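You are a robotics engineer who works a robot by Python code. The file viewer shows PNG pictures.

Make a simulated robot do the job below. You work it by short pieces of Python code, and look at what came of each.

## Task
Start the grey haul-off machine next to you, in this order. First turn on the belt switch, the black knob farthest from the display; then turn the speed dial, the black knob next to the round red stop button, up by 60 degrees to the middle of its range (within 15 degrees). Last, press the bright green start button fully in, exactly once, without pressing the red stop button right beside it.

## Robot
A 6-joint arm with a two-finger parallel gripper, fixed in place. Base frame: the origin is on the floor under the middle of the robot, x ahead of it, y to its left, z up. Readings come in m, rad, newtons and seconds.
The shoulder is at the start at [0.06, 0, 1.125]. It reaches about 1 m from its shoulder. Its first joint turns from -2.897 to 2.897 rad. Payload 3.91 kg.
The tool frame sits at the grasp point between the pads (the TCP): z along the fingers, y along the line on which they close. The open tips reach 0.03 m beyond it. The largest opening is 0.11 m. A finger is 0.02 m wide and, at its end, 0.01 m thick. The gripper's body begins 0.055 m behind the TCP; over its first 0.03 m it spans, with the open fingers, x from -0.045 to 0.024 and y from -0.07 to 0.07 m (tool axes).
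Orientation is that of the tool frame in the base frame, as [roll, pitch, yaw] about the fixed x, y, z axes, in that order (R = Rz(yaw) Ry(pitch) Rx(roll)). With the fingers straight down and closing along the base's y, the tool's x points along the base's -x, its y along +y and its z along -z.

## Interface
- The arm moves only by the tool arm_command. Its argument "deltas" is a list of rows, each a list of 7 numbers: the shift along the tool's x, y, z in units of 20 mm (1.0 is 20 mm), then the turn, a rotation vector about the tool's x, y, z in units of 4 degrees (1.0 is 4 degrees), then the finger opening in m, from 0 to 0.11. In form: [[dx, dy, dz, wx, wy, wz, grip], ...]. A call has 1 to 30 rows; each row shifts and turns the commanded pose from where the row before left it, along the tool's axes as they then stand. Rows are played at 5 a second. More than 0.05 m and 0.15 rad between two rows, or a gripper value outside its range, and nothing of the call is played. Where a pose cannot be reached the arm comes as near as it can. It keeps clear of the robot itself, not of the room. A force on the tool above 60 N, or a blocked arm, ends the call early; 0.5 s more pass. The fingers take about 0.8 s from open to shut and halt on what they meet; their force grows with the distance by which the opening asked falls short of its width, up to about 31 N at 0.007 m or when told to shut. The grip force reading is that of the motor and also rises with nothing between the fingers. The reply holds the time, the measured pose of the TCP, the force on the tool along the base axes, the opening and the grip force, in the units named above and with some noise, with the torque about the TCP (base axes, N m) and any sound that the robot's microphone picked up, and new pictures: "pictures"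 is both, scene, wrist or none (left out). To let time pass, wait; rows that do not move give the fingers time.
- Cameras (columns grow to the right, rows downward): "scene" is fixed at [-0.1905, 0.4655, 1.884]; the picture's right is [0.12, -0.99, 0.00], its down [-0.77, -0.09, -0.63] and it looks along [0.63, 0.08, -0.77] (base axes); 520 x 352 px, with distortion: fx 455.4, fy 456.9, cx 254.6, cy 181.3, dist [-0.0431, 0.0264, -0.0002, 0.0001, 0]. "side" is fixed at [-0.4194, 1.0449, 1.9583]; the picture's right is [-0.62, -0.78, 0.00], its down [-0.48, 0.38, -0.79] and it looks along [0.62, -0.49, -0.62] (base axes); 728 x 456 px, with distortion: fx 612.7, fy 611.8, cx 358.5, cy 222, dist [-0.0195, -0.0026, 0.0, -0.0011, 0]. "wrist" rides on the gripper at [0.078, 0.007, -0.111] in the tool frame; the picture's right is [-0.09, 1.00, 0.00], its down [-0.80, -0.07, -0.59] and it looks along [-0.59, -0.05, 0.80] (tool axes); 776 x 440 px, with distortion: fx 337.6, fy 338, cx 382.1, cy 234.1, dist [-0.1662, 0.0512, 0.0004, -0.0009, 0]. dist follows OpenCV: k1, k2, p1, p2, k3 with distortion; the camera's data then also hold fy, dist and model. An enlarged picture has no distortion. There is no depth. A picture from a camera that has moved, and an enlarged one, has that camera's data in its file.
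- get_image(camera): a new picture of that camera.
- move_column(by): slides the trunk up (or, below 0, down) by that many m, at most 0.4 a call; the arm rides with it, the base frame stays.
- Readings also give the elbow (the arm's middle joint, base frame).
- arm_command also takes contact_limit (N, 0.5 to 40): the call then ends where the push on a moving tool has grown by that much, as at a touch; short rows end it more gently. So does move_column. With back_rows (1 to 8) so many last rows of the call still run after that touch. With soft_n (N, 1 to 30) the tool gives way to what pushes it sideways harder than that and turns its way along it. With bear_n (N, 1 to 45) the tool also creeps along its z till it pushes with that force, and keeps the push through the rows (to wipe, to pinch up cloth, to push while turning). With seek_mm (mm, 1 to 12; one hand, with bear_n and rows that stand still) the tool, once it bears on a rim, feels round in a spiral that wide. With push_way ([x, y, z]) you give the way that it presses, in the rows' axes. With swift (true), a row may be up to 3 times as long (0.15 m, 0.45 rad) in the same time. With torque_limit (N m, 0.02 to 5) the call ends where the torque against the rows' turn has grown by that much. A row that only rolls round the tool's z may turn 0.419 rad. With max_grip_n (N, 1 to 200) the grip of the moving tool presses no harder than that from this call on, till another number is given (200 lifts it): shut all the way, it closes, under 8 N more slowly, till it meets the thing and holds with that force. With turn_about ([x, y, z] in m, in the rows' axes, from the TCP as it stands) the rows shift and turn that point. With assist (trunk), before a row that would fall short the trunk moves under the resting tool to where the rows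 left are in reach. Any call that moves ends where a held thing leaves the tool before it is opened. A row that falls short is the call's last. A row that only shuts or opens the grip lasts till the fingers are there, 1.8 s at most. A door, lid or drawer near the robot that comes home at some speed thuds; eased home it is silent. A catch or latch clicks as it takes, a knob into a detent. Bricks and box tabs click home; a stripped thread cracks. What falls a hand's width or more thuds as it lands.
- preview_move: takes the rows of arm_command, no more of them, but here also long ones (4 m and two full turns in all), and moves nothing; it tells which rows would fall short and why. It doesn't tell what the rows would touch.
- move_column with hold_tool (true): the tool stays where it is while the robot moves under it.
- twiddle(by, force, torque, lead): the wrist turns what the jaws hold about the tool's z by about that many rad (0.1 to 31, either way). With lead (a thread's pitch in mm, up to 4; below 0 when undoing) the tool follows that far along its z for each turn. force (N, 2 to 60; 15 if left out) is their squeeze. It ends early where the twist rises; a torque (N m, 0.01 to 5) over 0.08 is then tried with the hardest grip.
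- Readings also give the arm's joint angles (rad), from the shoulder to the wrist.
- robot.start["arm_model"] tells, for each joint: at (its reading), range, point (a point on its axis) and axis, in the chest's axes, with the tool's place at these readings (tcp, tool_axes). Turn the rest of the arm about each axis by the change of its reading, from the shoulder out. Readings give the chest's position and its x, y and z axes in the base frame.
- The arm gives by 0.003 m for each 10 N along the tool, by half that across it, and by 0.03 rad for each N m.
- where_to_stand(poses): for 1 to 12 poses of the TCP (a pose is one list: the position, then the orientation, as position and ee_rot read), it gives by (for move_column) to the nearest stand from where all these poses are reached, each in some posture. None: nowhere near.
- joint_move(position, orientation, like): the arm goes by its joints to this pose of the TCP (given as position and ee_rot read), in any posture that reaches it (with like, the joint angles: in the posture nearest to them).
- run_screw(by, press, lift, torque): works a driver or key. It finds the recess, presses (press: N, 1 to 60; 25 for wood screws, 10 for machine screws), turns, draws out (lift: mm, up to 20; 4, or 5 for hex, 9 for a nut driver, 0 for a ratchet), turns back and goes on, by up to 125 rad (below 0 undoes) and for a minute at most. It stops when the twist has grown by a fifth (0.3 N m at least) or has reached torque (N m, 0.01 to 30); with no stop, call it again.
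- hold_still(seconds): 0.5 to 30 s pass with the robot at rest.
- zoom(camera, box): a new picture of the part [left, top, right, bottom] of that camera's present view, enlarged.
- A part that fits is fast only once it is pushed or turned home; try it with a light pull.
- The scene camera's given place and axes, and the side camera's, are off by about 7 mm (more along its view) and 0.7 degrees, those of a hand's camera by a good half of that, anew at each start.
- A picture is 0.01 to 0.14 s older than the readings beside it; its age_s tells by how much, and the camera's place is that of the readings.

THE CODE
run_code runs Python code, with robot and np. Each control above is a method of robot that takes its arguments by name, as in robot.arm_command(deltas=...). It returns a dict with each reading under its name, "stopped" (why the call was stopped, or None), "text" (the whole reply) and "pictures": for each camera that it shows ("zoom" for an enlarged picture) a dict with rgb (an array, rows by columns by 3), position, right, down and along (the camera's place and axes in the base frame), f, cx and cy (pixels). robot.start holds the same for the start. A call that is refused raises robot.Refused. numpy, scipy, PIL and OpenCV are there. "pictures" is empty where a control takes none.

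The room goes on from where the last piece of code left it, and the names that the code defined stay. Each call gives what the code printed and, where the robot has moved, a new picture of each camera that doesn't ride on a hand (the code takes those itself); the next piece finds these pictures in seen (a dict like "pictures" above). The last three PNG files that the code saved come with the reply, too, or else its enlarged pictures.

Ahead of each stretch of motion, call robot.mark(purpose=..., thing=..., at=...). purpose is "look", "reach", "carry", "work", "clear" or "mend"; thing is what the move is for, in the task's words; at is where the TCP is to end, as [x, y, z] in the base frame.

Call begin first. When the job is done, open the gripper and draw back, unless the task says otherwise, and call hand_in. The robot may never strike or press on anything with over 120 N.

Request:
begin()

```text
The code runs in /workdir/runs/start0.
time: 0.0
position: [0.4883, 0.5256, 1.3134]
ee_rot: [3.139, 0.002, 3.14]
contact_force: [-0.4, -0.6, -0.6]
ft_torque: [0.02, 0.02, 0.0]
opening: 0.11
grasp_force: 0.0
joint angles: [-0.983, 0.965, 0.0, 0.164, 0.0, 2.007, 0.983]
elbow: [0.238, 0.2728, 1.4129]
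trunk travel left (down, up): [-0.54, 0.0]
chest position: [0.0013, 0.0022, 1.1246]
chest axes: [[1.0, 0.0, -0.0009], [0.0, 1.0, -0.002], [0.0009, 0.002, 1.0]]
at 0 s; pictures: scene, side
```

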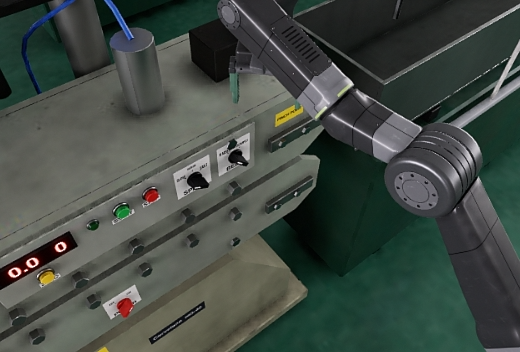

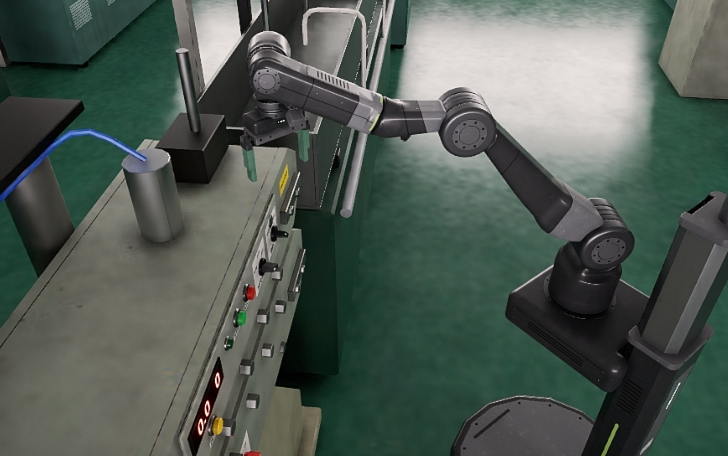

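```python
import pprint
s=robot.start
print({k:v for k,v in s.items() if k not in('pictures',)})
for k,p in s['pictures'].items():
    print(k,{a:b for a,b in p.items() if a!='rgb'})
from PIL import Image
z1=robot.zoom(camera='scene',box=[160,120,270,210])
z2=robot.zoom(camera='side',box=[215,200,315,350])
w=robot.get_image(camera='wrist')
print(z1['text']); print(w['text'])
for n,r in (('z1',z1),('z2',z2),('w',w)):
    for k,p in r['pictures'].items():
        print(k,p['rgb'].shape,{a:b for a,b in p.items() if a!='rgb'})
        Image.fromarray(p['rgb']).save(n+'.png')
```

```text
{'stopped': None, 'text': 'time: 0.0\nposition: [0.4883, 0.5256, 1.3134]\nee_rot: [3.139, 0.002, 3.14]\ncontact_force: [-0.4, -0.6, -0.6]\nft_torque: [0.02, 0.02, 0.0]\nopening: 0.11\ngrasp_force: 0.0\njoint angles: [-0.983, 0.965, 0.0, 0.164, 0.0, 2.007, 0.983]\nelbow: [0.238, 0.2728, 1.4129]\ntrunk travel left (down, up): [-0.54, 0.0]\nchest position: [0.0013, 0.0022, 1.1246]\nchest axes: [[1.0, 0.0, -0.0009], [0.0, 1.0, -0.002], [0.0009, 0.002, 1.0]]', 'time': 0.0, 'position': [0.4883, 0.5256, 1.3134], 'ee_rot': [3.139, 0.002, 3.14], 'contact_force': [-0.4, -0.6, -0.6], 'ft_torque': [0.02, 0.02, 0.0], 'opening': 0.11, 'grasp_force': 0.0, 'joint angles': [-0.983, 0.965, 0.0, 0.164, 0.0, 2.007, 0.983], 'elbow': [0.238, 0.2728, 1.4129], 'trunk travel left (down, up)': [-0.54, 0.0], 'chest position': [0.0013, 0.0022, 1.1246], 'chest axes': [[1.0, 0.0, -0.0009], [0.0, 1.0, -0.002], [0.0009, 0.002, 1.0]], 'arm_model': {'at': [-0.98297, 0.96447, 0.0, 0.16493, 0.0, 2.00713, 0.98297], 'range': [[-2.86234, 2.86234], [-1.46608, 2.05949], [0.0, 0.0], [0.03491, 2.6529], [-2.86234, 2.86234], [-2.00713, 2.00713], [-3.00197, 3.00197]], 'point': [[0.0591, -0.0019, -0.1798], [0.059, -0.0023, 0.0002], [0.1177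, 0.0858, 0.0739], [0.2389, 0.2674, 0.287], [0.3085, 0.3719, 0.2913], [0.4853, 0.5197, 0.3964], [0.4856, 0.5202, 0.3264]], 'axis': [[0.0009, 0.002, -1.0], [-0.8321, 0.5546, 0.0004], [0.0, 0.0, 0.0], [-0.8321, 0.5546, 0.0004], [0.501, 0.7514, 0.4293], [-0.8321, 0.5546, 0.0004], [0.0039, 0.0065, -1.0]], 'slides': [False, False, False, False, False, False, False], 'tcp': [0.4861, 0.521, 0.1914], 'tool_axes': [[-1.0, 0.0, -0.0039], [0.0, 1.0, 0.0065], [0.0039, 0.0065, -1.0]]}}
scene {'position': array([-0.1905,  0.4655,  1.884 ]), 'right': array([ 0.1203, -0.9927,  0.    ]), 'down': array([-0.7675, -0.093 , -0.6343]), 'along': array([ 0.6297,  0.0763, -0.7731]), 'f': 455.4, 'cx': 254.6, 'cy': 181.3, 'fy': 456.9, 'dist': array([-0.0431,  0.0264, -0.0002,  0.0001,  0.    ]), 'model': 'radial', 'age_s': 0.105}
wrist {'position': array([0.4098, 0.5339, 1.424 ]), 'right': array([0.0884, 0.9961, 0.0015]), 'down': array([ 0.8006, -0.072 ,  0.5948]), 'along': array([ 0.5927, -0.0514, -0.8038]), 'f': 337.6, 'cx': 382.1, 'cy': 234.1, 'fy': 338.0, 'dist': array([-0.1662,  0.0512,  0.0004, -0.0009,  0.    ]), 'model': 'radial', 'age_s': 0.035}
side {'position': array([-0.4194,  1.0449,  1.9583]), 'right': array([-0.6214, -0.7835,  0.    ]), 'down': array([-0.4841,  0.384 , -0.7862]), 'along': array([ 0.616 , -0.4886, -0.6179]), 'f': 612.7, 'cx': 358.5, 'cy': 222.0, 'fy': 611.8, 'dist': array([-0.0195, -0.0026,  0.    , -0.0011,  0.    ]), 'model': 'radial', 'age_s': 0.048}
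3.93 times; it has an f, cx and cy of its own
taken
zoom (353, 520, 3) {'position': array([-0.1905,  0.4655,  1.884 ]), 'right': array([ 0.1203, -0.9927,  0.    ]), 'down': array([-0.7675, -0.093 , -0.6343]), 'along': array([ 0.6297,  0.0763, -0.7731]), 'f': 1788.5, 'cx': 415.9, 'cy': 240.3, 'age_s': 0.105}
zoom (453, 728, 3) {'position': array([-0.4194,  1.0449,  1.9583]), 'right': array([-0.6214, -0.7835,  0.    ]), 'down': array([-0.4841,  0.384 , -0.7862]), 'along': array([ 0.616 , -0.4886, -0.6179]), 'f': 1847.1, 'cx': 646.1, 'cy': 66.2, 'age_s': 0.048}
wrist (440, 776, 3) {'position': array([0.4098, 0.5339, 1.424 ]), 'right': array([0.0884, 0.9961, 0.0015]), 'down': array([ 0.8006, -0.072 ,  0.5948]), 'along': array([ 0.5927, -0.0514, -0.8038]), 'f': 337.6, 'cx': 382.1, 'cy': 234.1, 'fy': 338.0, 'dist': array([-0.1662,  0.0512,  0.0004, -0.0009,  0.    ]), 'model': 'radial', 'age_s': 0.035}
at 0 s; pictures: z1.png, z2.png, w.png
```

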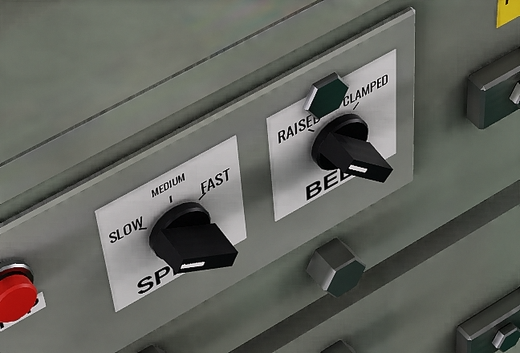

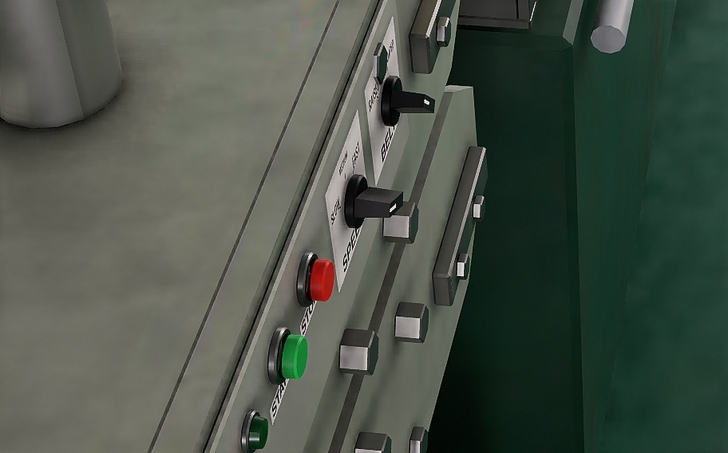

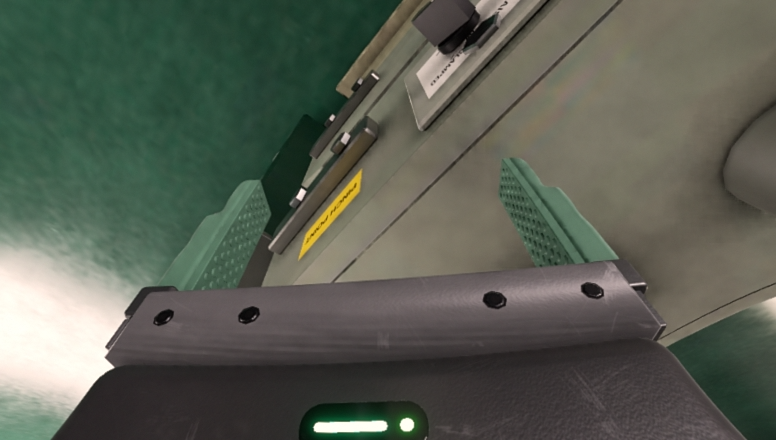

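```python
Z={}
def zoom(name,cam,box,scale=2):
    r=robot.zoom(camera=cam,box=box); p=r['pictures']['zoom']; Z[name]=p
    im=Image.fromarray(p['rgb']); im=im.resize((im.width*scale,im.height*scale),Image.LANCZOS); im.save(name+'.png')
    print(name,p['rgb'].shape,p['f'],p['cx'],p['cy'])
zoom('sa','scene',[195,122,282,181])
zoom('sb','scene',[150,150,237,209])
zoom('sc','scene',[80,175,167,234])
```

```text
sa (353, 520, 3) 2717.5 356.2 354.1
sb (353, 520, 3) 2712.3 624.5 187.1
sc (353, 520, 3) 2691.6 1038.5 38.8
at 0 s; pictures: sa.png, sb.png, sc.png
```

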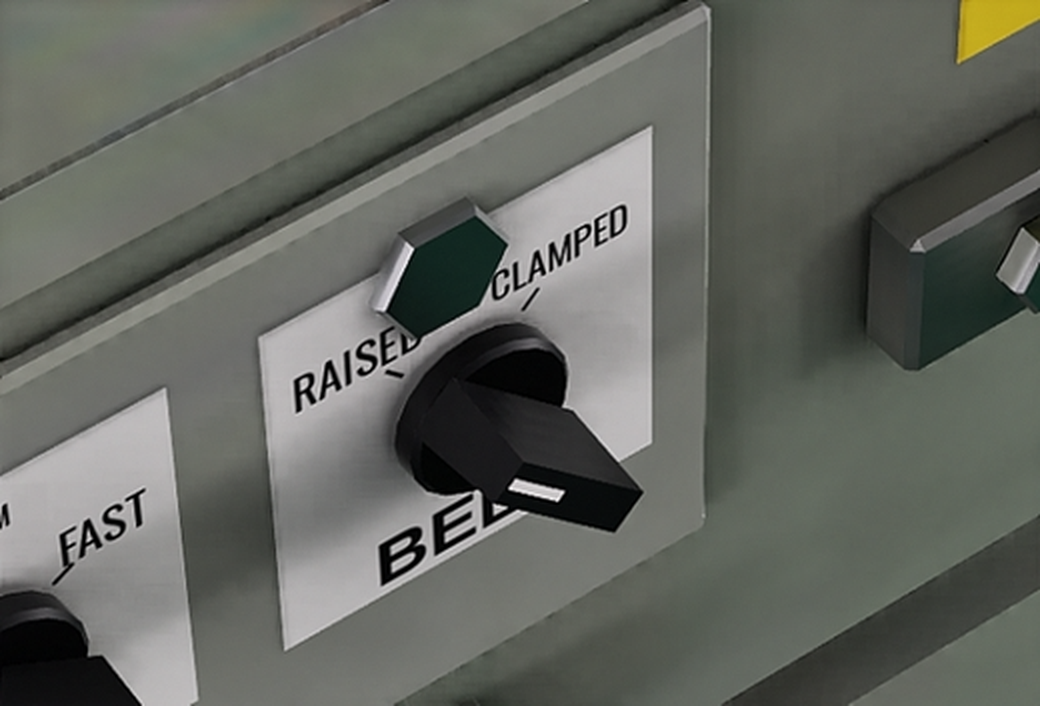

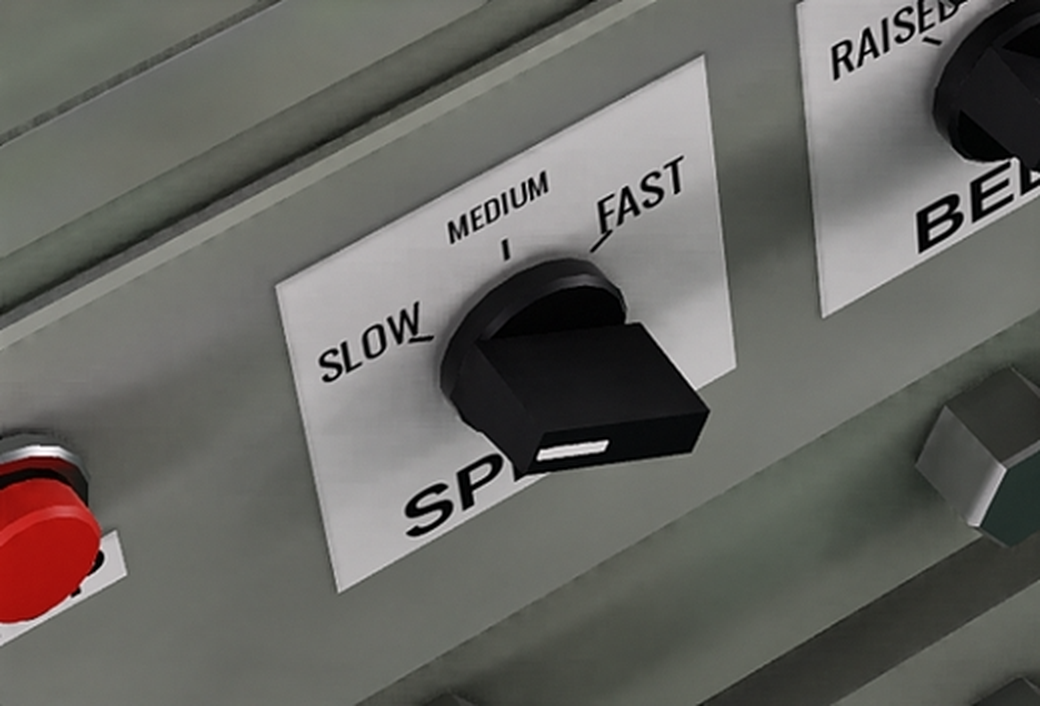

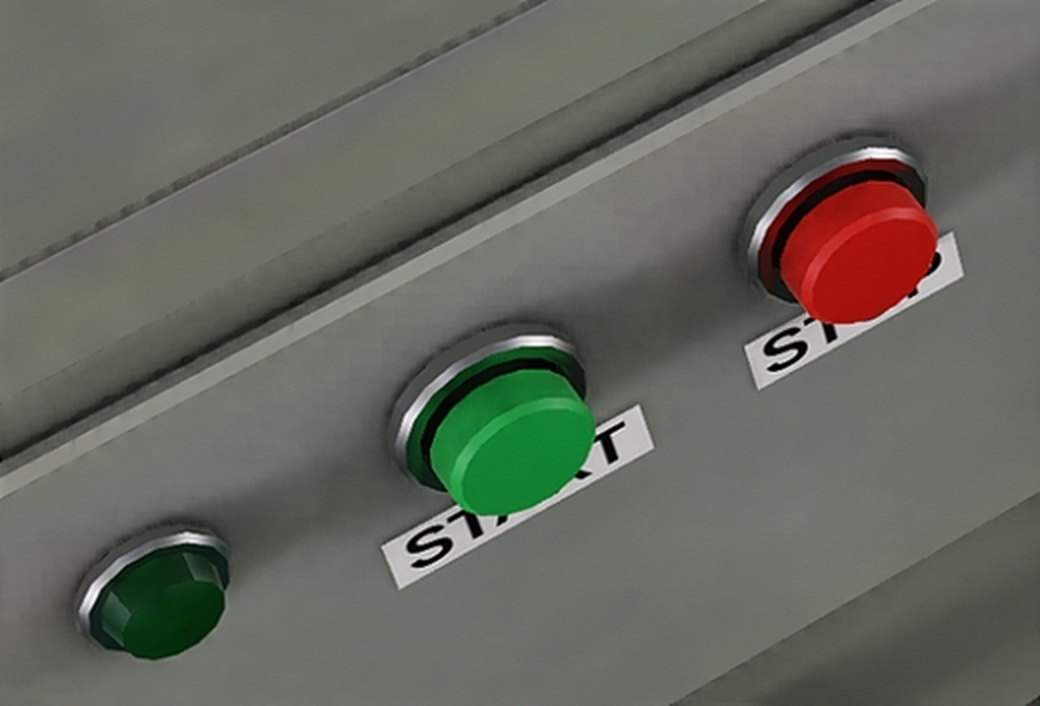

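```python
zoom('da','side',[215,185,336,261])
zoom('db','side',[205,230,326,306])
zoom('dc','side',[185,278,306,354])
```

```text
da (453, 728, 3) 3649.4 858.3 220.6
db (453, 728, 3) 3645.4 917.6 -47.6
dc (453, 728, 3) 3641.4 1036.3 -333.7
at 0 s; pictures: da.png, db.png, dc.png
```

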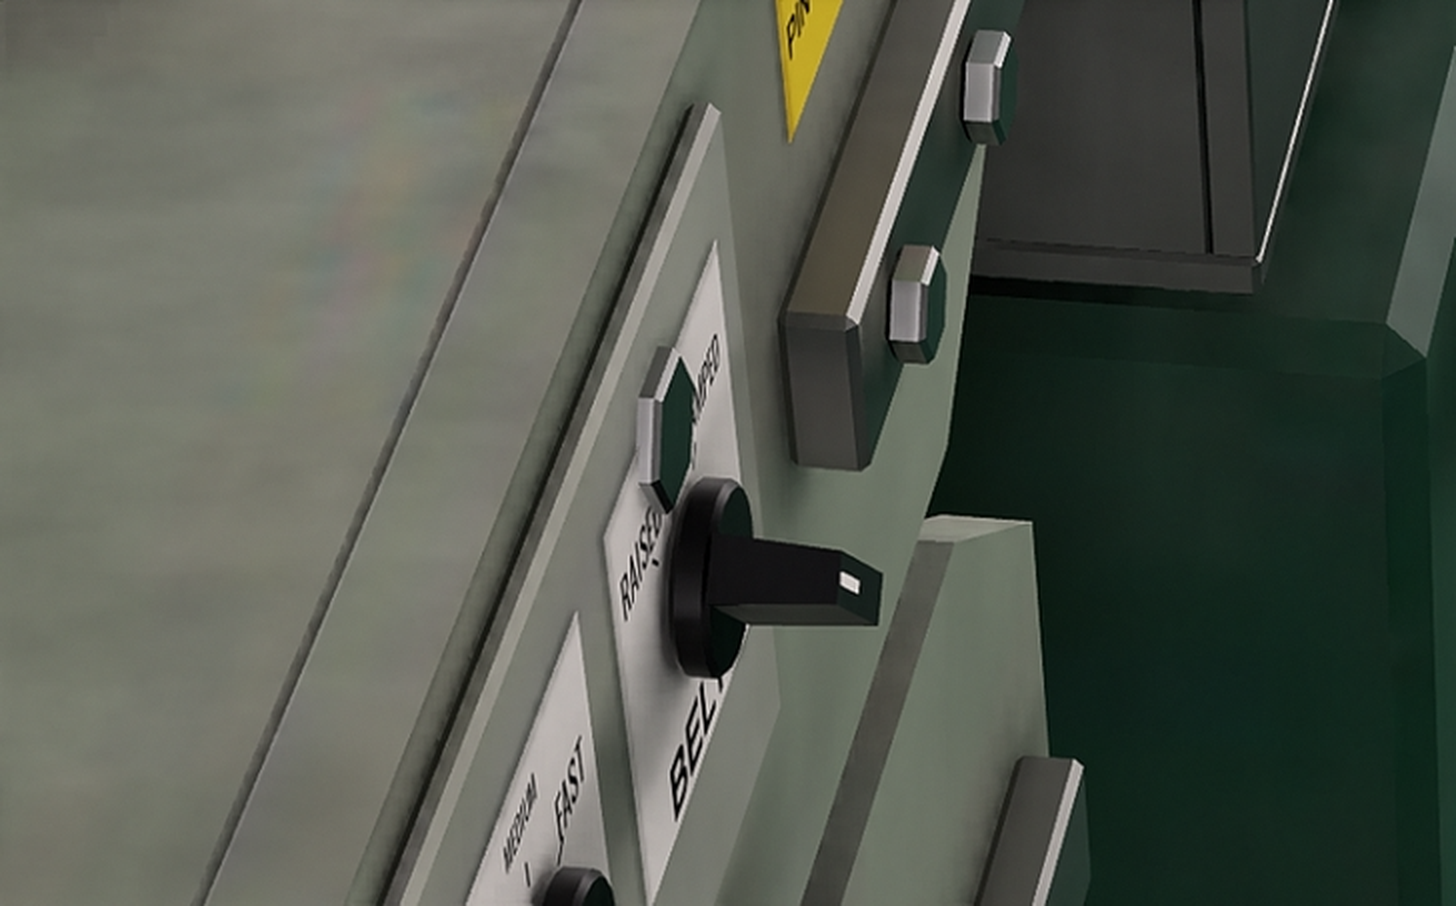

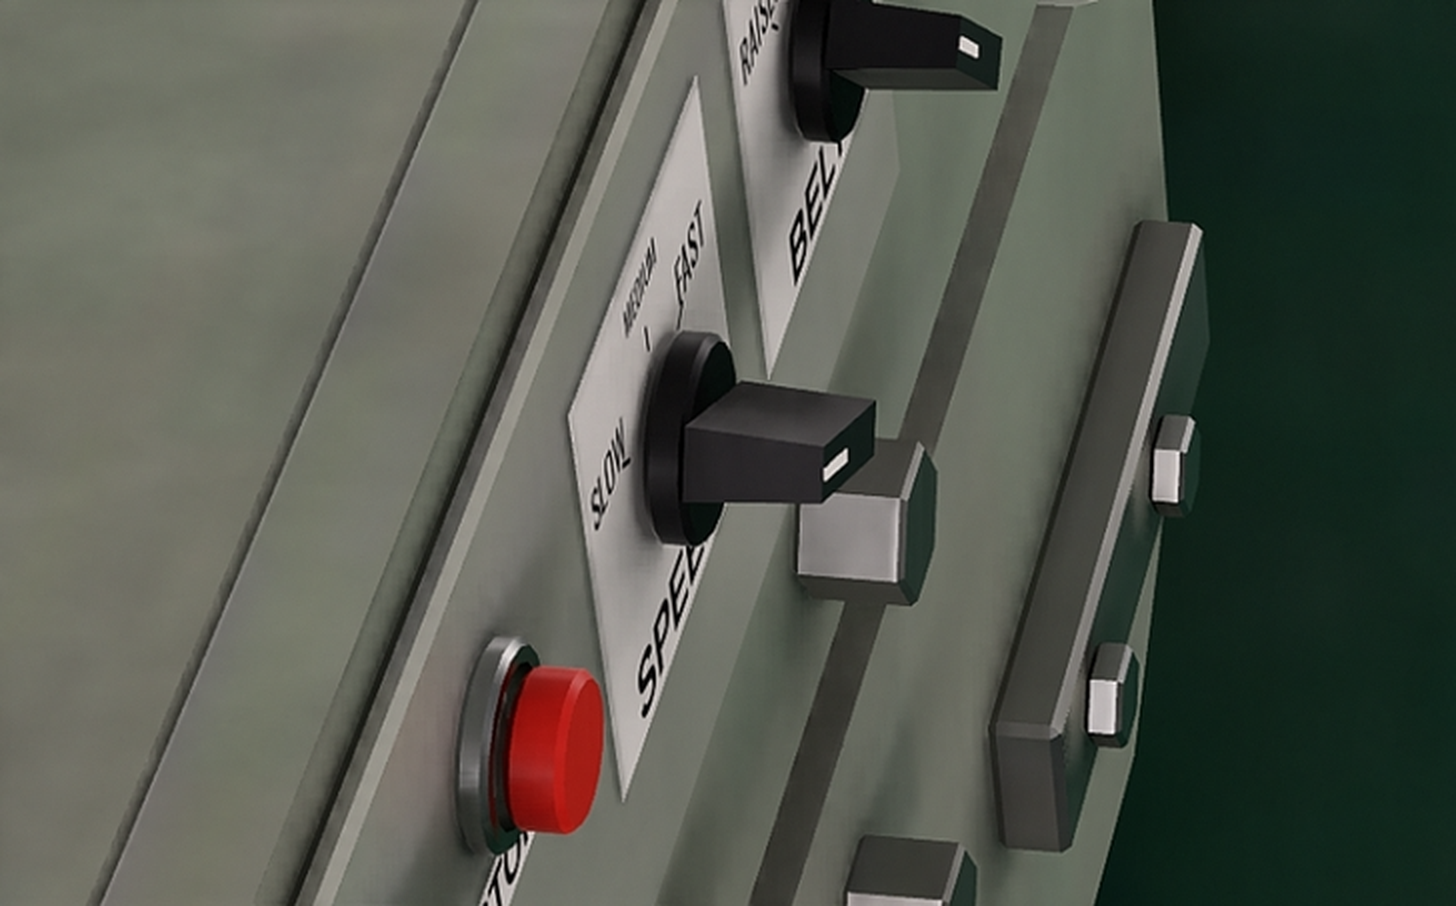

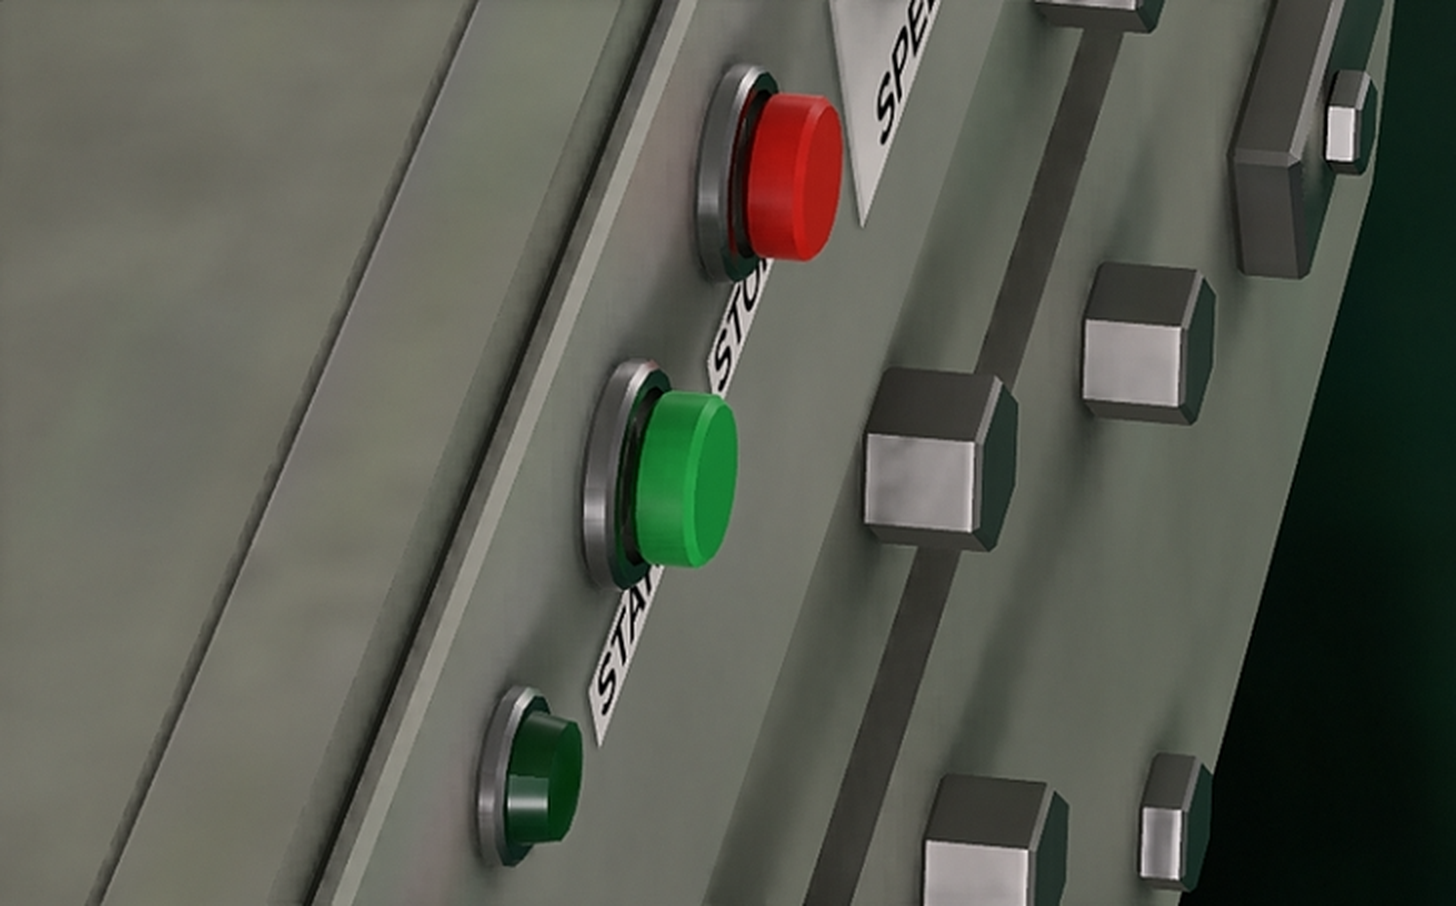

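```python
np.set_printoptions(precision=4,suppress=True)
def ray(p,uv,sc=2):
    u=(uv[0]+.5)/sc-.5; v=(uv[1]+.5)/sc-.5
    d=np.array(p['along'])+np.array(p['right'])*(u-p['cx'])/p['f']+np.array(p['down'])*(v-p['cy'])/p.get('fy',p['f'])
    return np.array(p['position']),d/np.linalg.norm(d)
def tri(obs):
    A=np.zeros((3,3));b=np.zeros(3);R=[]
    for n,uv in obs:
        o,d=ray(Z[n],uv);M=np.eye(3)-np.outer(d,d);A+=M;b+=M@o;R.append((o,M))
    x=np.linalg.solve(A,b)
    return x,[np.linalg.norm(M@(x-o)) for o,M in R]
F={
'beltTR':[('sa',(652,126)),('da',(716,240))],
'beltTL':[('sa',(259,337)),('da',(603,541))],
'beltBL':[('sa',(285,650)),('db',(768,379))],
'spTR':[('sb',(704,55)),('db',(696,75))],
'spTL':[('sb',(276,288)),('db',(567,414))],
'spBL':[('sb',(338,593)),('db',(623,801))],
'yellow':[('sa',(958,64)),('da',(790,143))],
'beltmark':[('sa',(537,491)),('da',(850,582))],
'spmark':[('sb',(572,450)),('db',(835,465))],
'bk1':[('sa',(523,461)),('da',(840,549))],
'bk2':[('sa',(643,491)),('da',(882,572))],
'bk3':[('sa',(616,532)),('da',(878,625))],
'bk4':[('sa',(497,502)),('da',(837,603))],
'sk1':[('sb',(541,431)),('db',(823,448))],
'sk2':[('sb',(710,409)),('db',(876,400))],
'sk3':[('sb',(693,452)),('db',(873,455))],
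'sk4':[('sb',(525,475)),('db',(822,502))],
'startBL':[('sc',(399,589)),('dc',(600,746))],
'startTL':[('sc',(382,546)),('dc',(589,692))],
'green':[('sc',(528,462)),('dc',(716,481))],
'red':[('sc',(875,271)),('dc',(823,179))],
}
P={}
for k,o in F.items():
    P[k],e=tri(o);print(k,P[k],np.round(e,4))
pl=np.array([P[k] for k in ('beltTR','beltTL','beltBL','spTR','spTL','spBL','startBL','startTL')])
c=pl.mean(0);u,sv,vt=np.linalg.svd(pl-c);print(c,sv,vt)
```

```text
beltTR [0.4757 0.5565 1.217 ] [0.0043 0.0043]
beltTL [0.4172 0.6152 1.2176] [0.0046 0.0046]
beltBL [0.4168 0.6157 1.1366] [0.0046 0.0046]
spTR [0.4037 0.6284 1.218 ] [0.0044 0.0044]
spTL [0.3448 0.6868 1.2192] [0.0041 0.0041]
spBL [0.3446 0.6873 1.1378] [0.0046 0.0046]
yellow [0.5335 0.5074 1.1826] [0.0041 0.0041]
beltmark [0.4187 0.5693 1.1841] [0.0041 0.0041]
spmark [0.3458 0.6424 1.1828] [0.0043 0.0043]
bk1 [0.4174 0.5713 1.1931] [0.004 0.004]
bk2 [0.4355 0.5533 1.1675] [0.0041 0.0041]
bk3 [0.4312 0.5576 1.1607] [0.0042 0.0042]
bk4 [0.4133 0.5754 1.1863] [0.0042 0.0042]
sk1 [0.3424 0.646  1.1911] [0.0045 0.0045]
sk2 [0.3649 0.6236 1.1727] [0.0044 0.0044]
sk3 [0.3622 0.6267 1.1643] [0.0043 0.0043]
sk4 [0.3393 0.6488 1.1834] [0.0043 0.0043]
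startBL [0.2467 0.7846 1.1735] [0.0049 0.0049]
startTL [0.2471 0.7847 1.1847] [0.005 0.005]
green [0.2525 0.7583 1.2048] [0.0047 0.0047]
red [0.2956 0.7154 1.2039] [0.0046 0.0046]
[0.3621 0.6699 1.188 ] [0.3099 0.0907 0.0004] [[-0.7054  0.7026 -0.0933]
 [ 0.0673 -0.0646 -0.9956]
 [ 0.7056  0.7086  0.0017]]
at 0 s; pictures: none, as the robot has not moved
```

```python
zoom('sf','scene',[195,55,282,114])
zoom('df','side',[215,115,336,191])
zoom('wa','wrist',[330,0,560,130])
```

```text
sf (353, 520, 3) 2712.3 356.0 752.7
df (453, 728, 3) 3641.4 857.5 637.5
wa (443, 776, 3) 944.3 185.5 739.1
at 0 s; pictures: sf.png, df.png, wa.png
```

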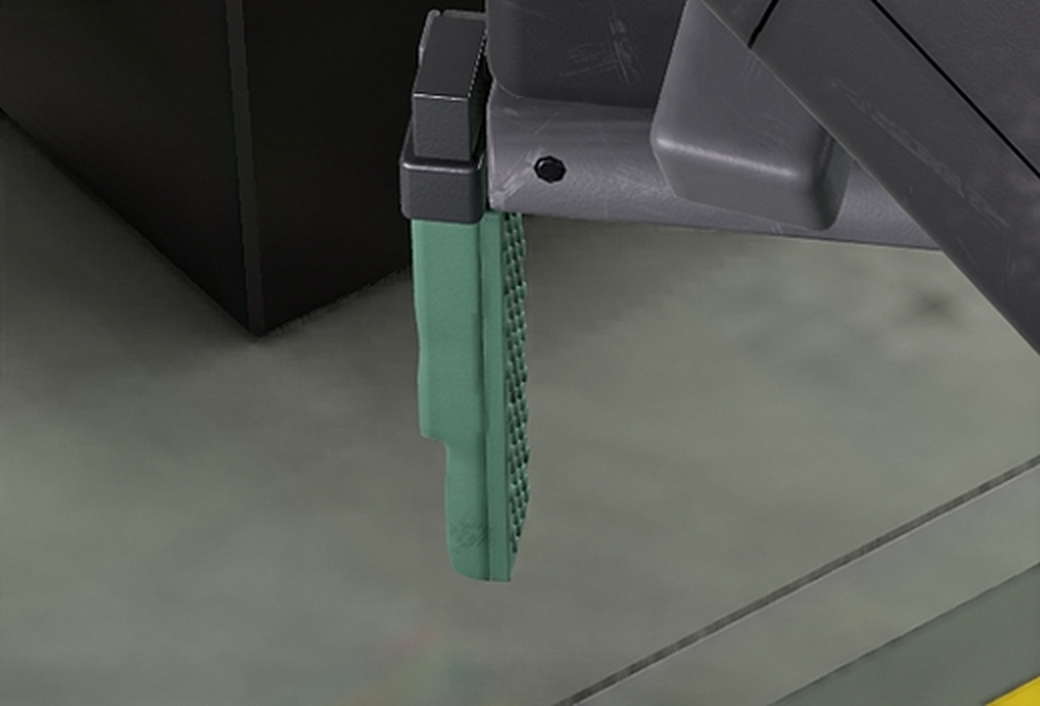

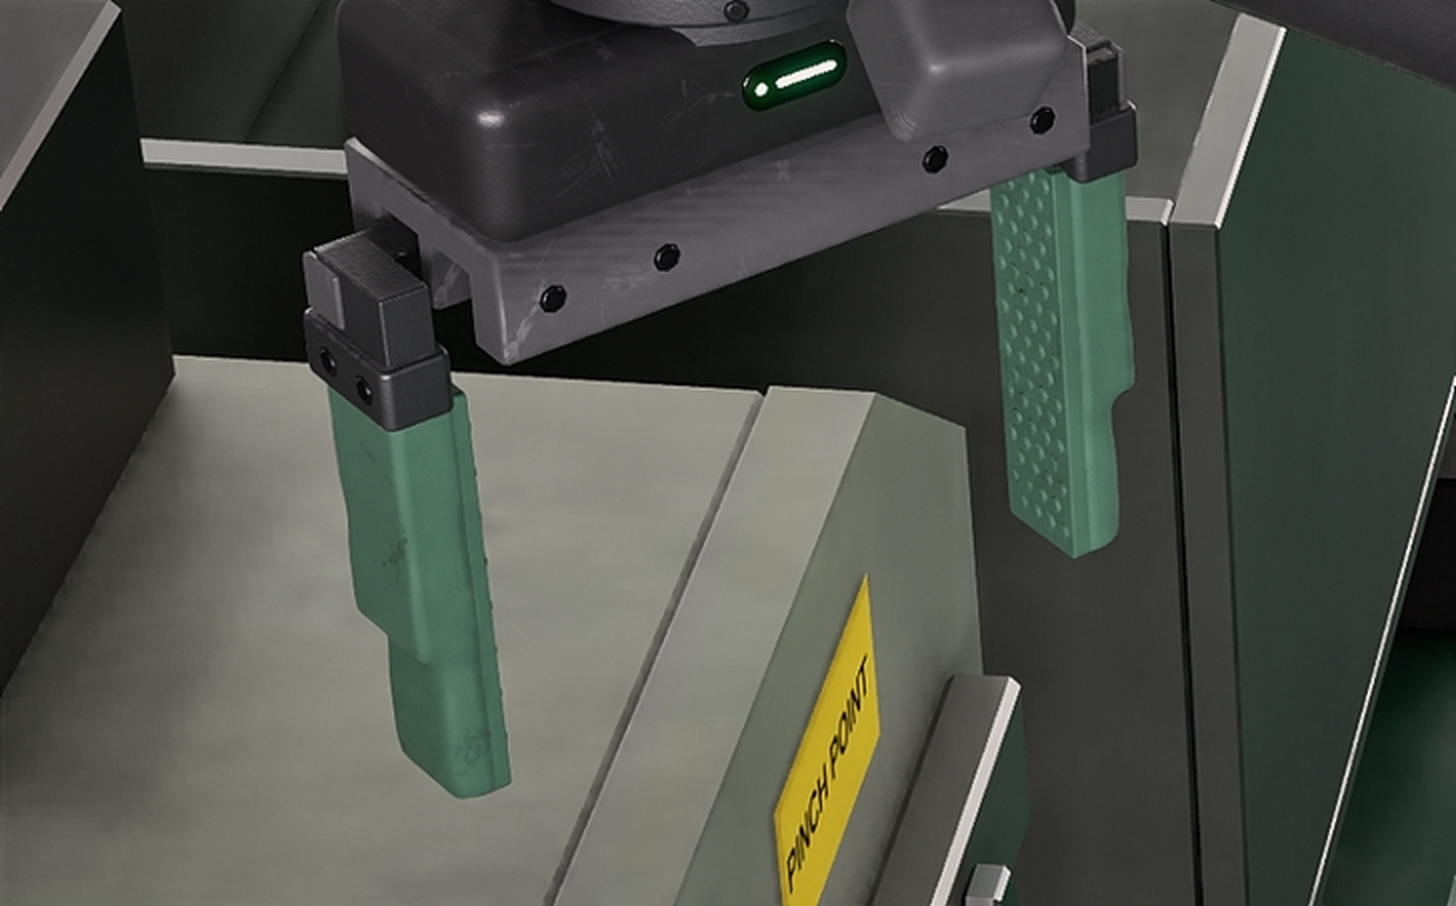

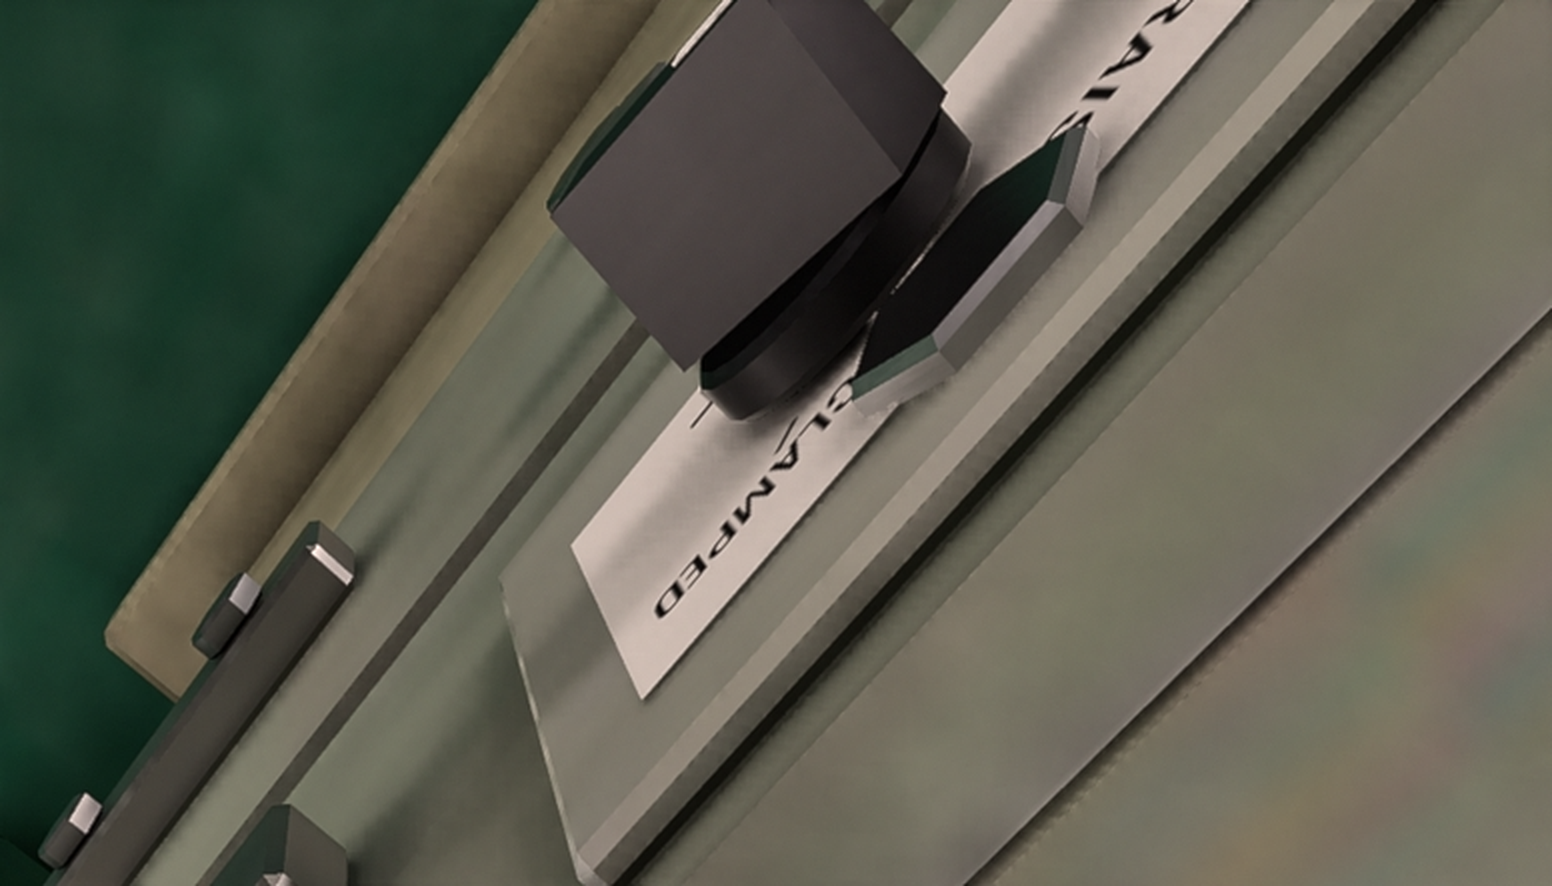

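```python
zoom('wb','wrist',[170,150,400,280])
zoom('wc','wrist',[430,140,660,270])
zoom('sy','scene',[250,95,337,154])
```

```text
wb (443, 776, 3) 1062.1 718.9 286.7
wc (443, 776, 3) 984.7 -140.6 317.7
sy (353, 520, 3) 2714.9 27.3 514.4
at 0 s; pictures: wb.png, wc.png, sy.png
```

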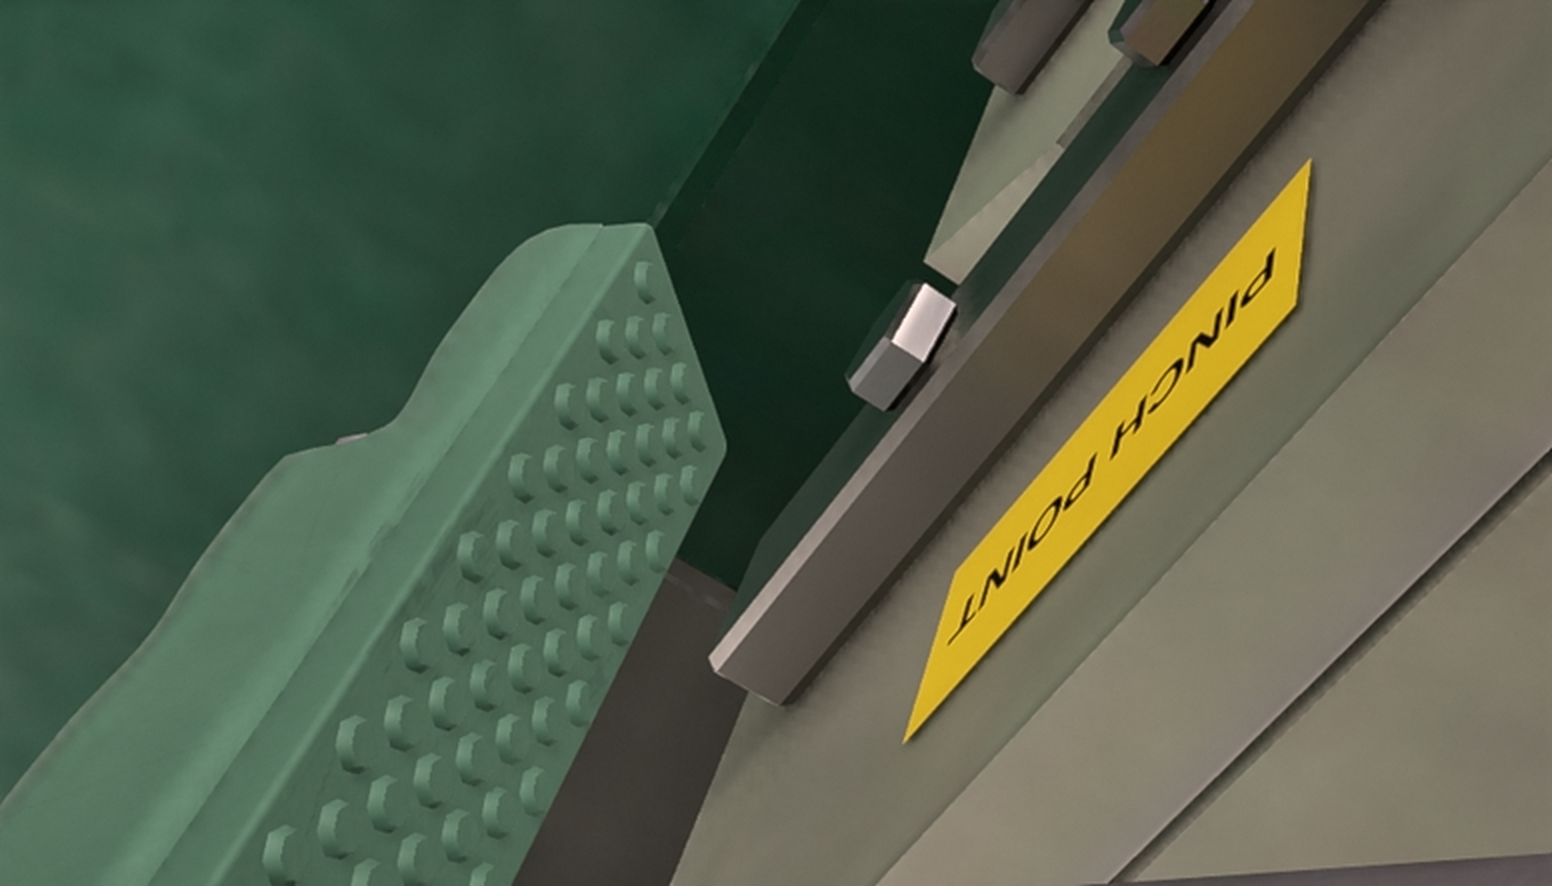

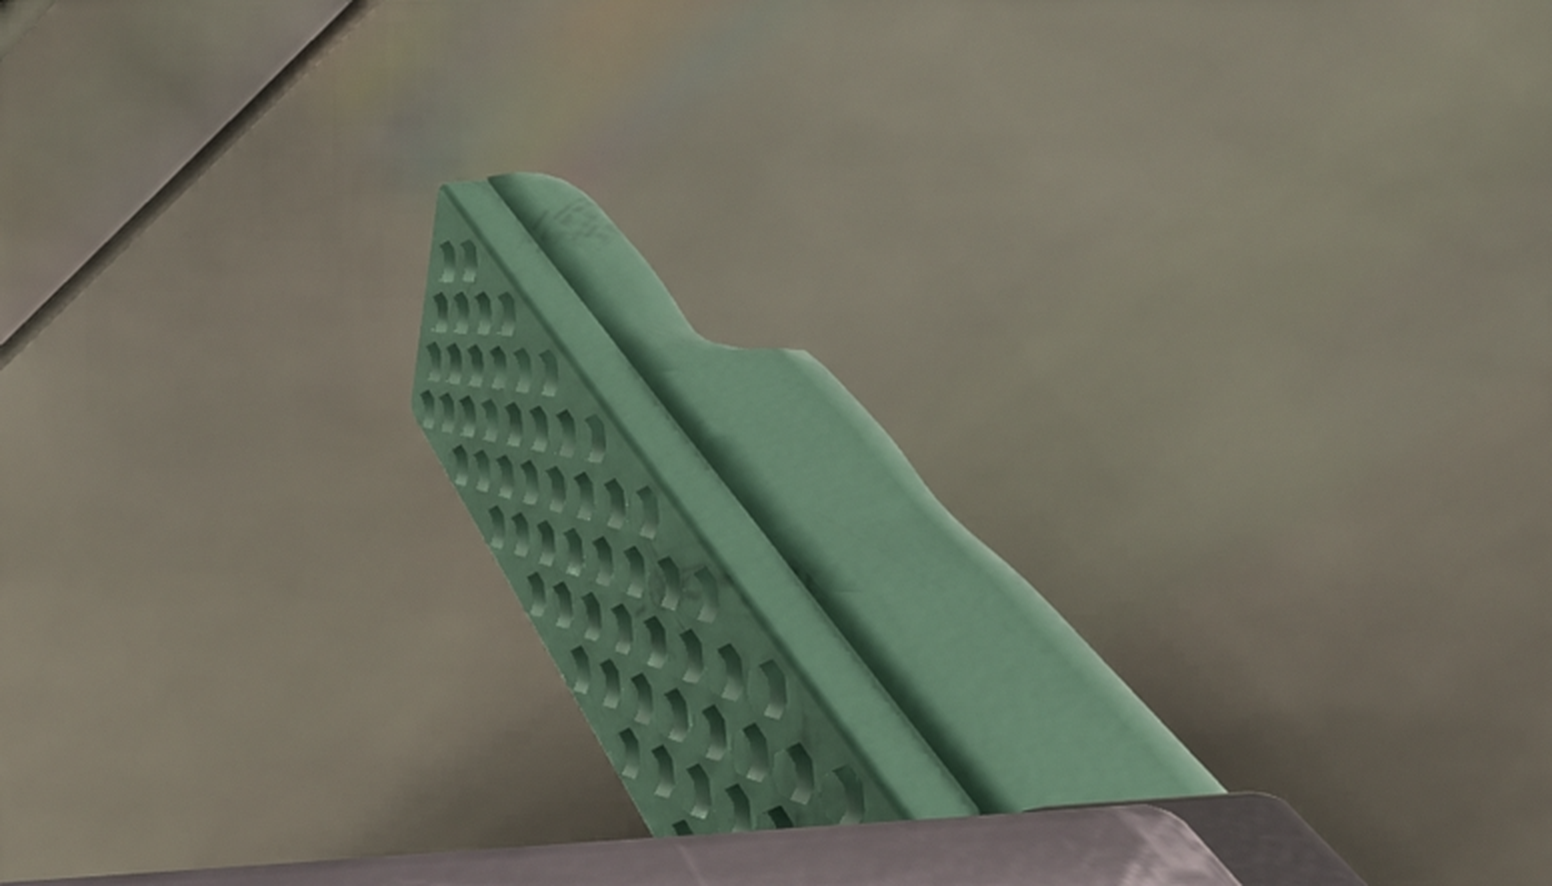

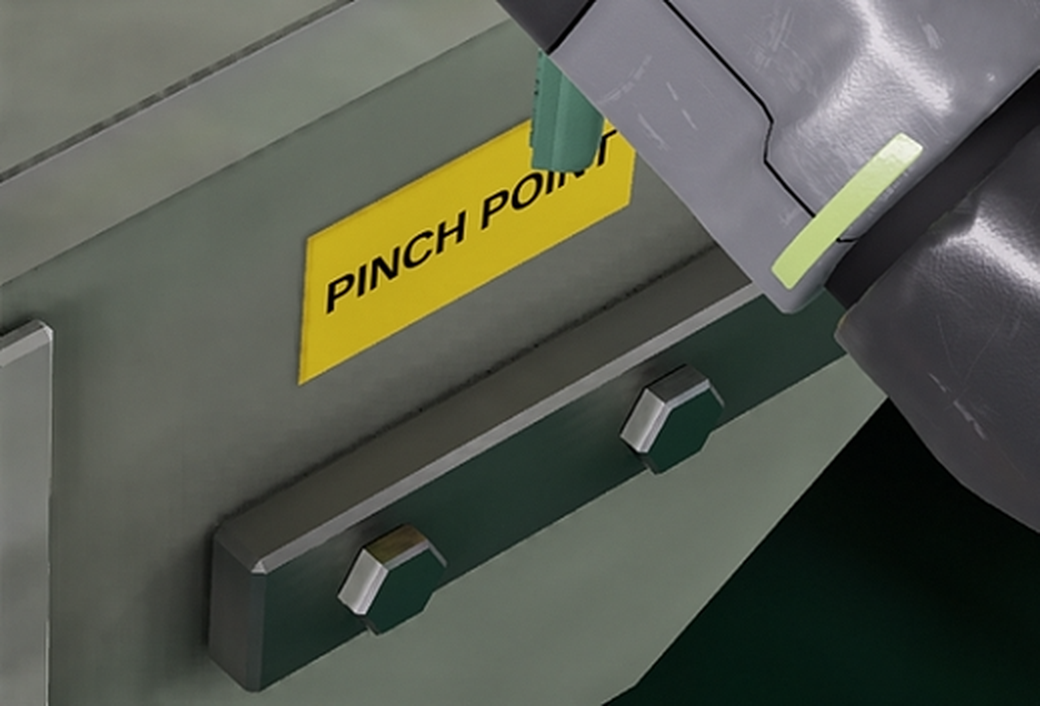

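```python
from scipy.spatial.transform import Rotation as Rot
from scipy.optimize import least_squares
def Rm(e): return Rot.from_euler('xyz',e).as_matrix()
p0=np.array(s['position']);R0=Rm(s['ee_rot'])
CAM={k:{'s':0,'d':1,'w':2}[k[0]] for k in Z}
F['beltTR'].append(('wa',(643,700)))
F['beltBR']=[('sa',(651,442)),('wa',(571,546))]
F['yellow']+= [('wb',(1311,158)),('sy',(299,385))]
F['yTL']=[('sy',(307,238)),('df',(774,815)),('wb',(1297,303))]
F['yBR']=[('sy',(630,203)),('df',(880,733)),('wb',(955,570))]
F['yTR']=[('df',(867,573)),('wb',(903,744))]
F['bk2'].append(('wa',(551,216)))
F['screw']=[('sf',(549,169)),('df',(552,298))]
K=[] # known points
def kp(t,obs,p=p0,R=R0):
    for o in obs: K.append((p+R@np.array(t),o))
kp((.01,.055,.03),[('sf',(511,581)),('df',(511,785)),('wc',(441,184))])
kp((-.01,.055,.03),[('sf',(532,497)),('wc',(411,412))])
kp((.01,-.055,.03),[('sy',(532,168)),('df',(1075,559)),('wb',(650,223))])
kp((-.01,-.055,.03),[('df',(1011,511)),('wb',(728,447))])
def campose(n,c):
    p=Z[n];Rc=np.array([p['right'],p['down'],p['along']]).T
    d=c[{'s':0,'d':1,'w':2}[n[0]]]
    return np.array(p['position'])+Rc@d[:3],Rc@Rot.from_rotvec(d[3:]).as_matrix()
def proj(n,X,c,sc=2):
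    o,Rc=campose(n,c);q=Rc.T@(X-o);p=Z[n]
    return (np.array([p['f']*q[0]/q[2]+p['cx'],p['f']*q[1]/q[2]+p['cy']])+.5)*sc-.5,q[2]
def BA():
    names=list(F)
    X0=np.array([tri(F[k])[0] for k in names])
    def res(x):
        c=x[:18].reshape(3,6);X=x[18:].reshape(-1,3);r=[]
        for k,Xk in zip(names,X):
            for n,uv in F[k]:
                q,d=proj(n,Xk,c);r+=list((q-uv)*d/(2*Z[n]['f'])/0.0004)
        for Xk,(n,uv) in K:
            q,d=proj(n,Xk,c);r+=list((q-uv)*d/(2*Z[n]['f'])/0.0006)
        for i,(a,b) in enumerate(((.005,.008),(.005,.008),(.003,.005))):
            r+=list(c[i,:3]/a)+list(c[i,3:]/b)
        D=dict(zip(names,X))
        for a,b in (('beltTR','spTL'),('yTL','yTR'),('beltBR','spBL')): r.append((D[a][2]-D[b][2])/.0005)
        return np.array(r)
    so=least_squares(res,np.r_[np.zeros(18),X0.ravel()],x_scale=.001)
    c=so.x[:18].reshape(3,6);P=dict(zip(names,so.x[18:].reshape(-1,3)))
    cov=np.linalg.inv(so.jac.T@so.jac)
    print('cost',so.cost,len(so.fun),np.abs(so.fun).max(),'sd',np.sqrt(np.diag(cov))[18:21]);print(c)
    return c,P
C,P=BA()
for k in P:print(k,P[k])
pl=np.array([P[k] for k in ('beltTR','beltTL','beltBL','beltBR','spTR','spTL','spBL','startBL','startTL')])
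c=pl.mean(0);u,sv,vt=np.linalg.svd(pl-c);print(c,sv,vt[2])
bk=np.mean([P['bk%d'%i] for i in (1,2,3,4)],0);sk=np.mean([P['sk%d'%i] for i in (1,2,3,4)],0)
print(bk,sk,np.mean([P['belt'+i] for i in ('TR','TL','BL','BR')],0),(P['spTR']+P['spBL'])/2)
```

```text
cost 12.813397769865608 157 1.6714036550455444 sd [0.0006 0.0004 0.0008]
[[-0.0009  0.0007  0.0064 -0.0077  0.0017 -0.0125]
 [ 0.0026  0.0007  0.0055  0.002  -0.0005 -0.0003]
 [-0.0009  0.0014  0.005   0.0004 -0.0002  0.0041]]
beltTR [0.4666 0.5561 1.2198]
beltTL [0.4093 0.6136 1.2194]
beltBL [0.4093 0.6136 1.1386]
spTR [0.396  0.6266 1.2196]
spTL [0.3383 0.684  1.2198]
spBL [0.3384 0.6841 1.1385]
yellow [0.5233 0.508  1.1863]
beltmark [0.411  0.5681 1.1865]
spmark [0.3394 0.6399 1.184 ]
bk1 [0.4096 0.5702 1.1954]
bk2 [0.4276 0.5523 1.1701]
bk3 [0.4233 0.5565 1.1634]
bk4 [0.4056 0.5741 1.1886]
sk1 [0.3361 0.6435 1.1923]
sk2 [0.3583 0.6214 1.1742]
sk3 [0.3556 0.6243 1.1658]
sk4 [0.333  0.6462 1.1845]
startBL [0.2418 0.7801 1.1727]
startTL [0.2421 0.7802 1.1839]
green [0.2475 0.7542 1.2042]
red [0.29   0.7119 1.204 ]
beltBR [0.467  0.5562 1.1385]
yTL [0.5231 0.5082 1.2222]
yBR [0.5797 0.4517 1.1864]
yTR [0.5798 0.4516 1.2221]
screw [0.4649 0.5714 1.3771]
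[0.3677 0.655  1.1834] [0.3377 0.1066 0.0004] [0.7057 0.7085 0.0015]
[0.4165 0.5633 1.1794] [0.3457 0.6339 1.1792] [0.4381 0.5849 1.179 ] [0.3672 0.6553 1.1791]
at 0 s; pictures: none, as the robot has not moved
```

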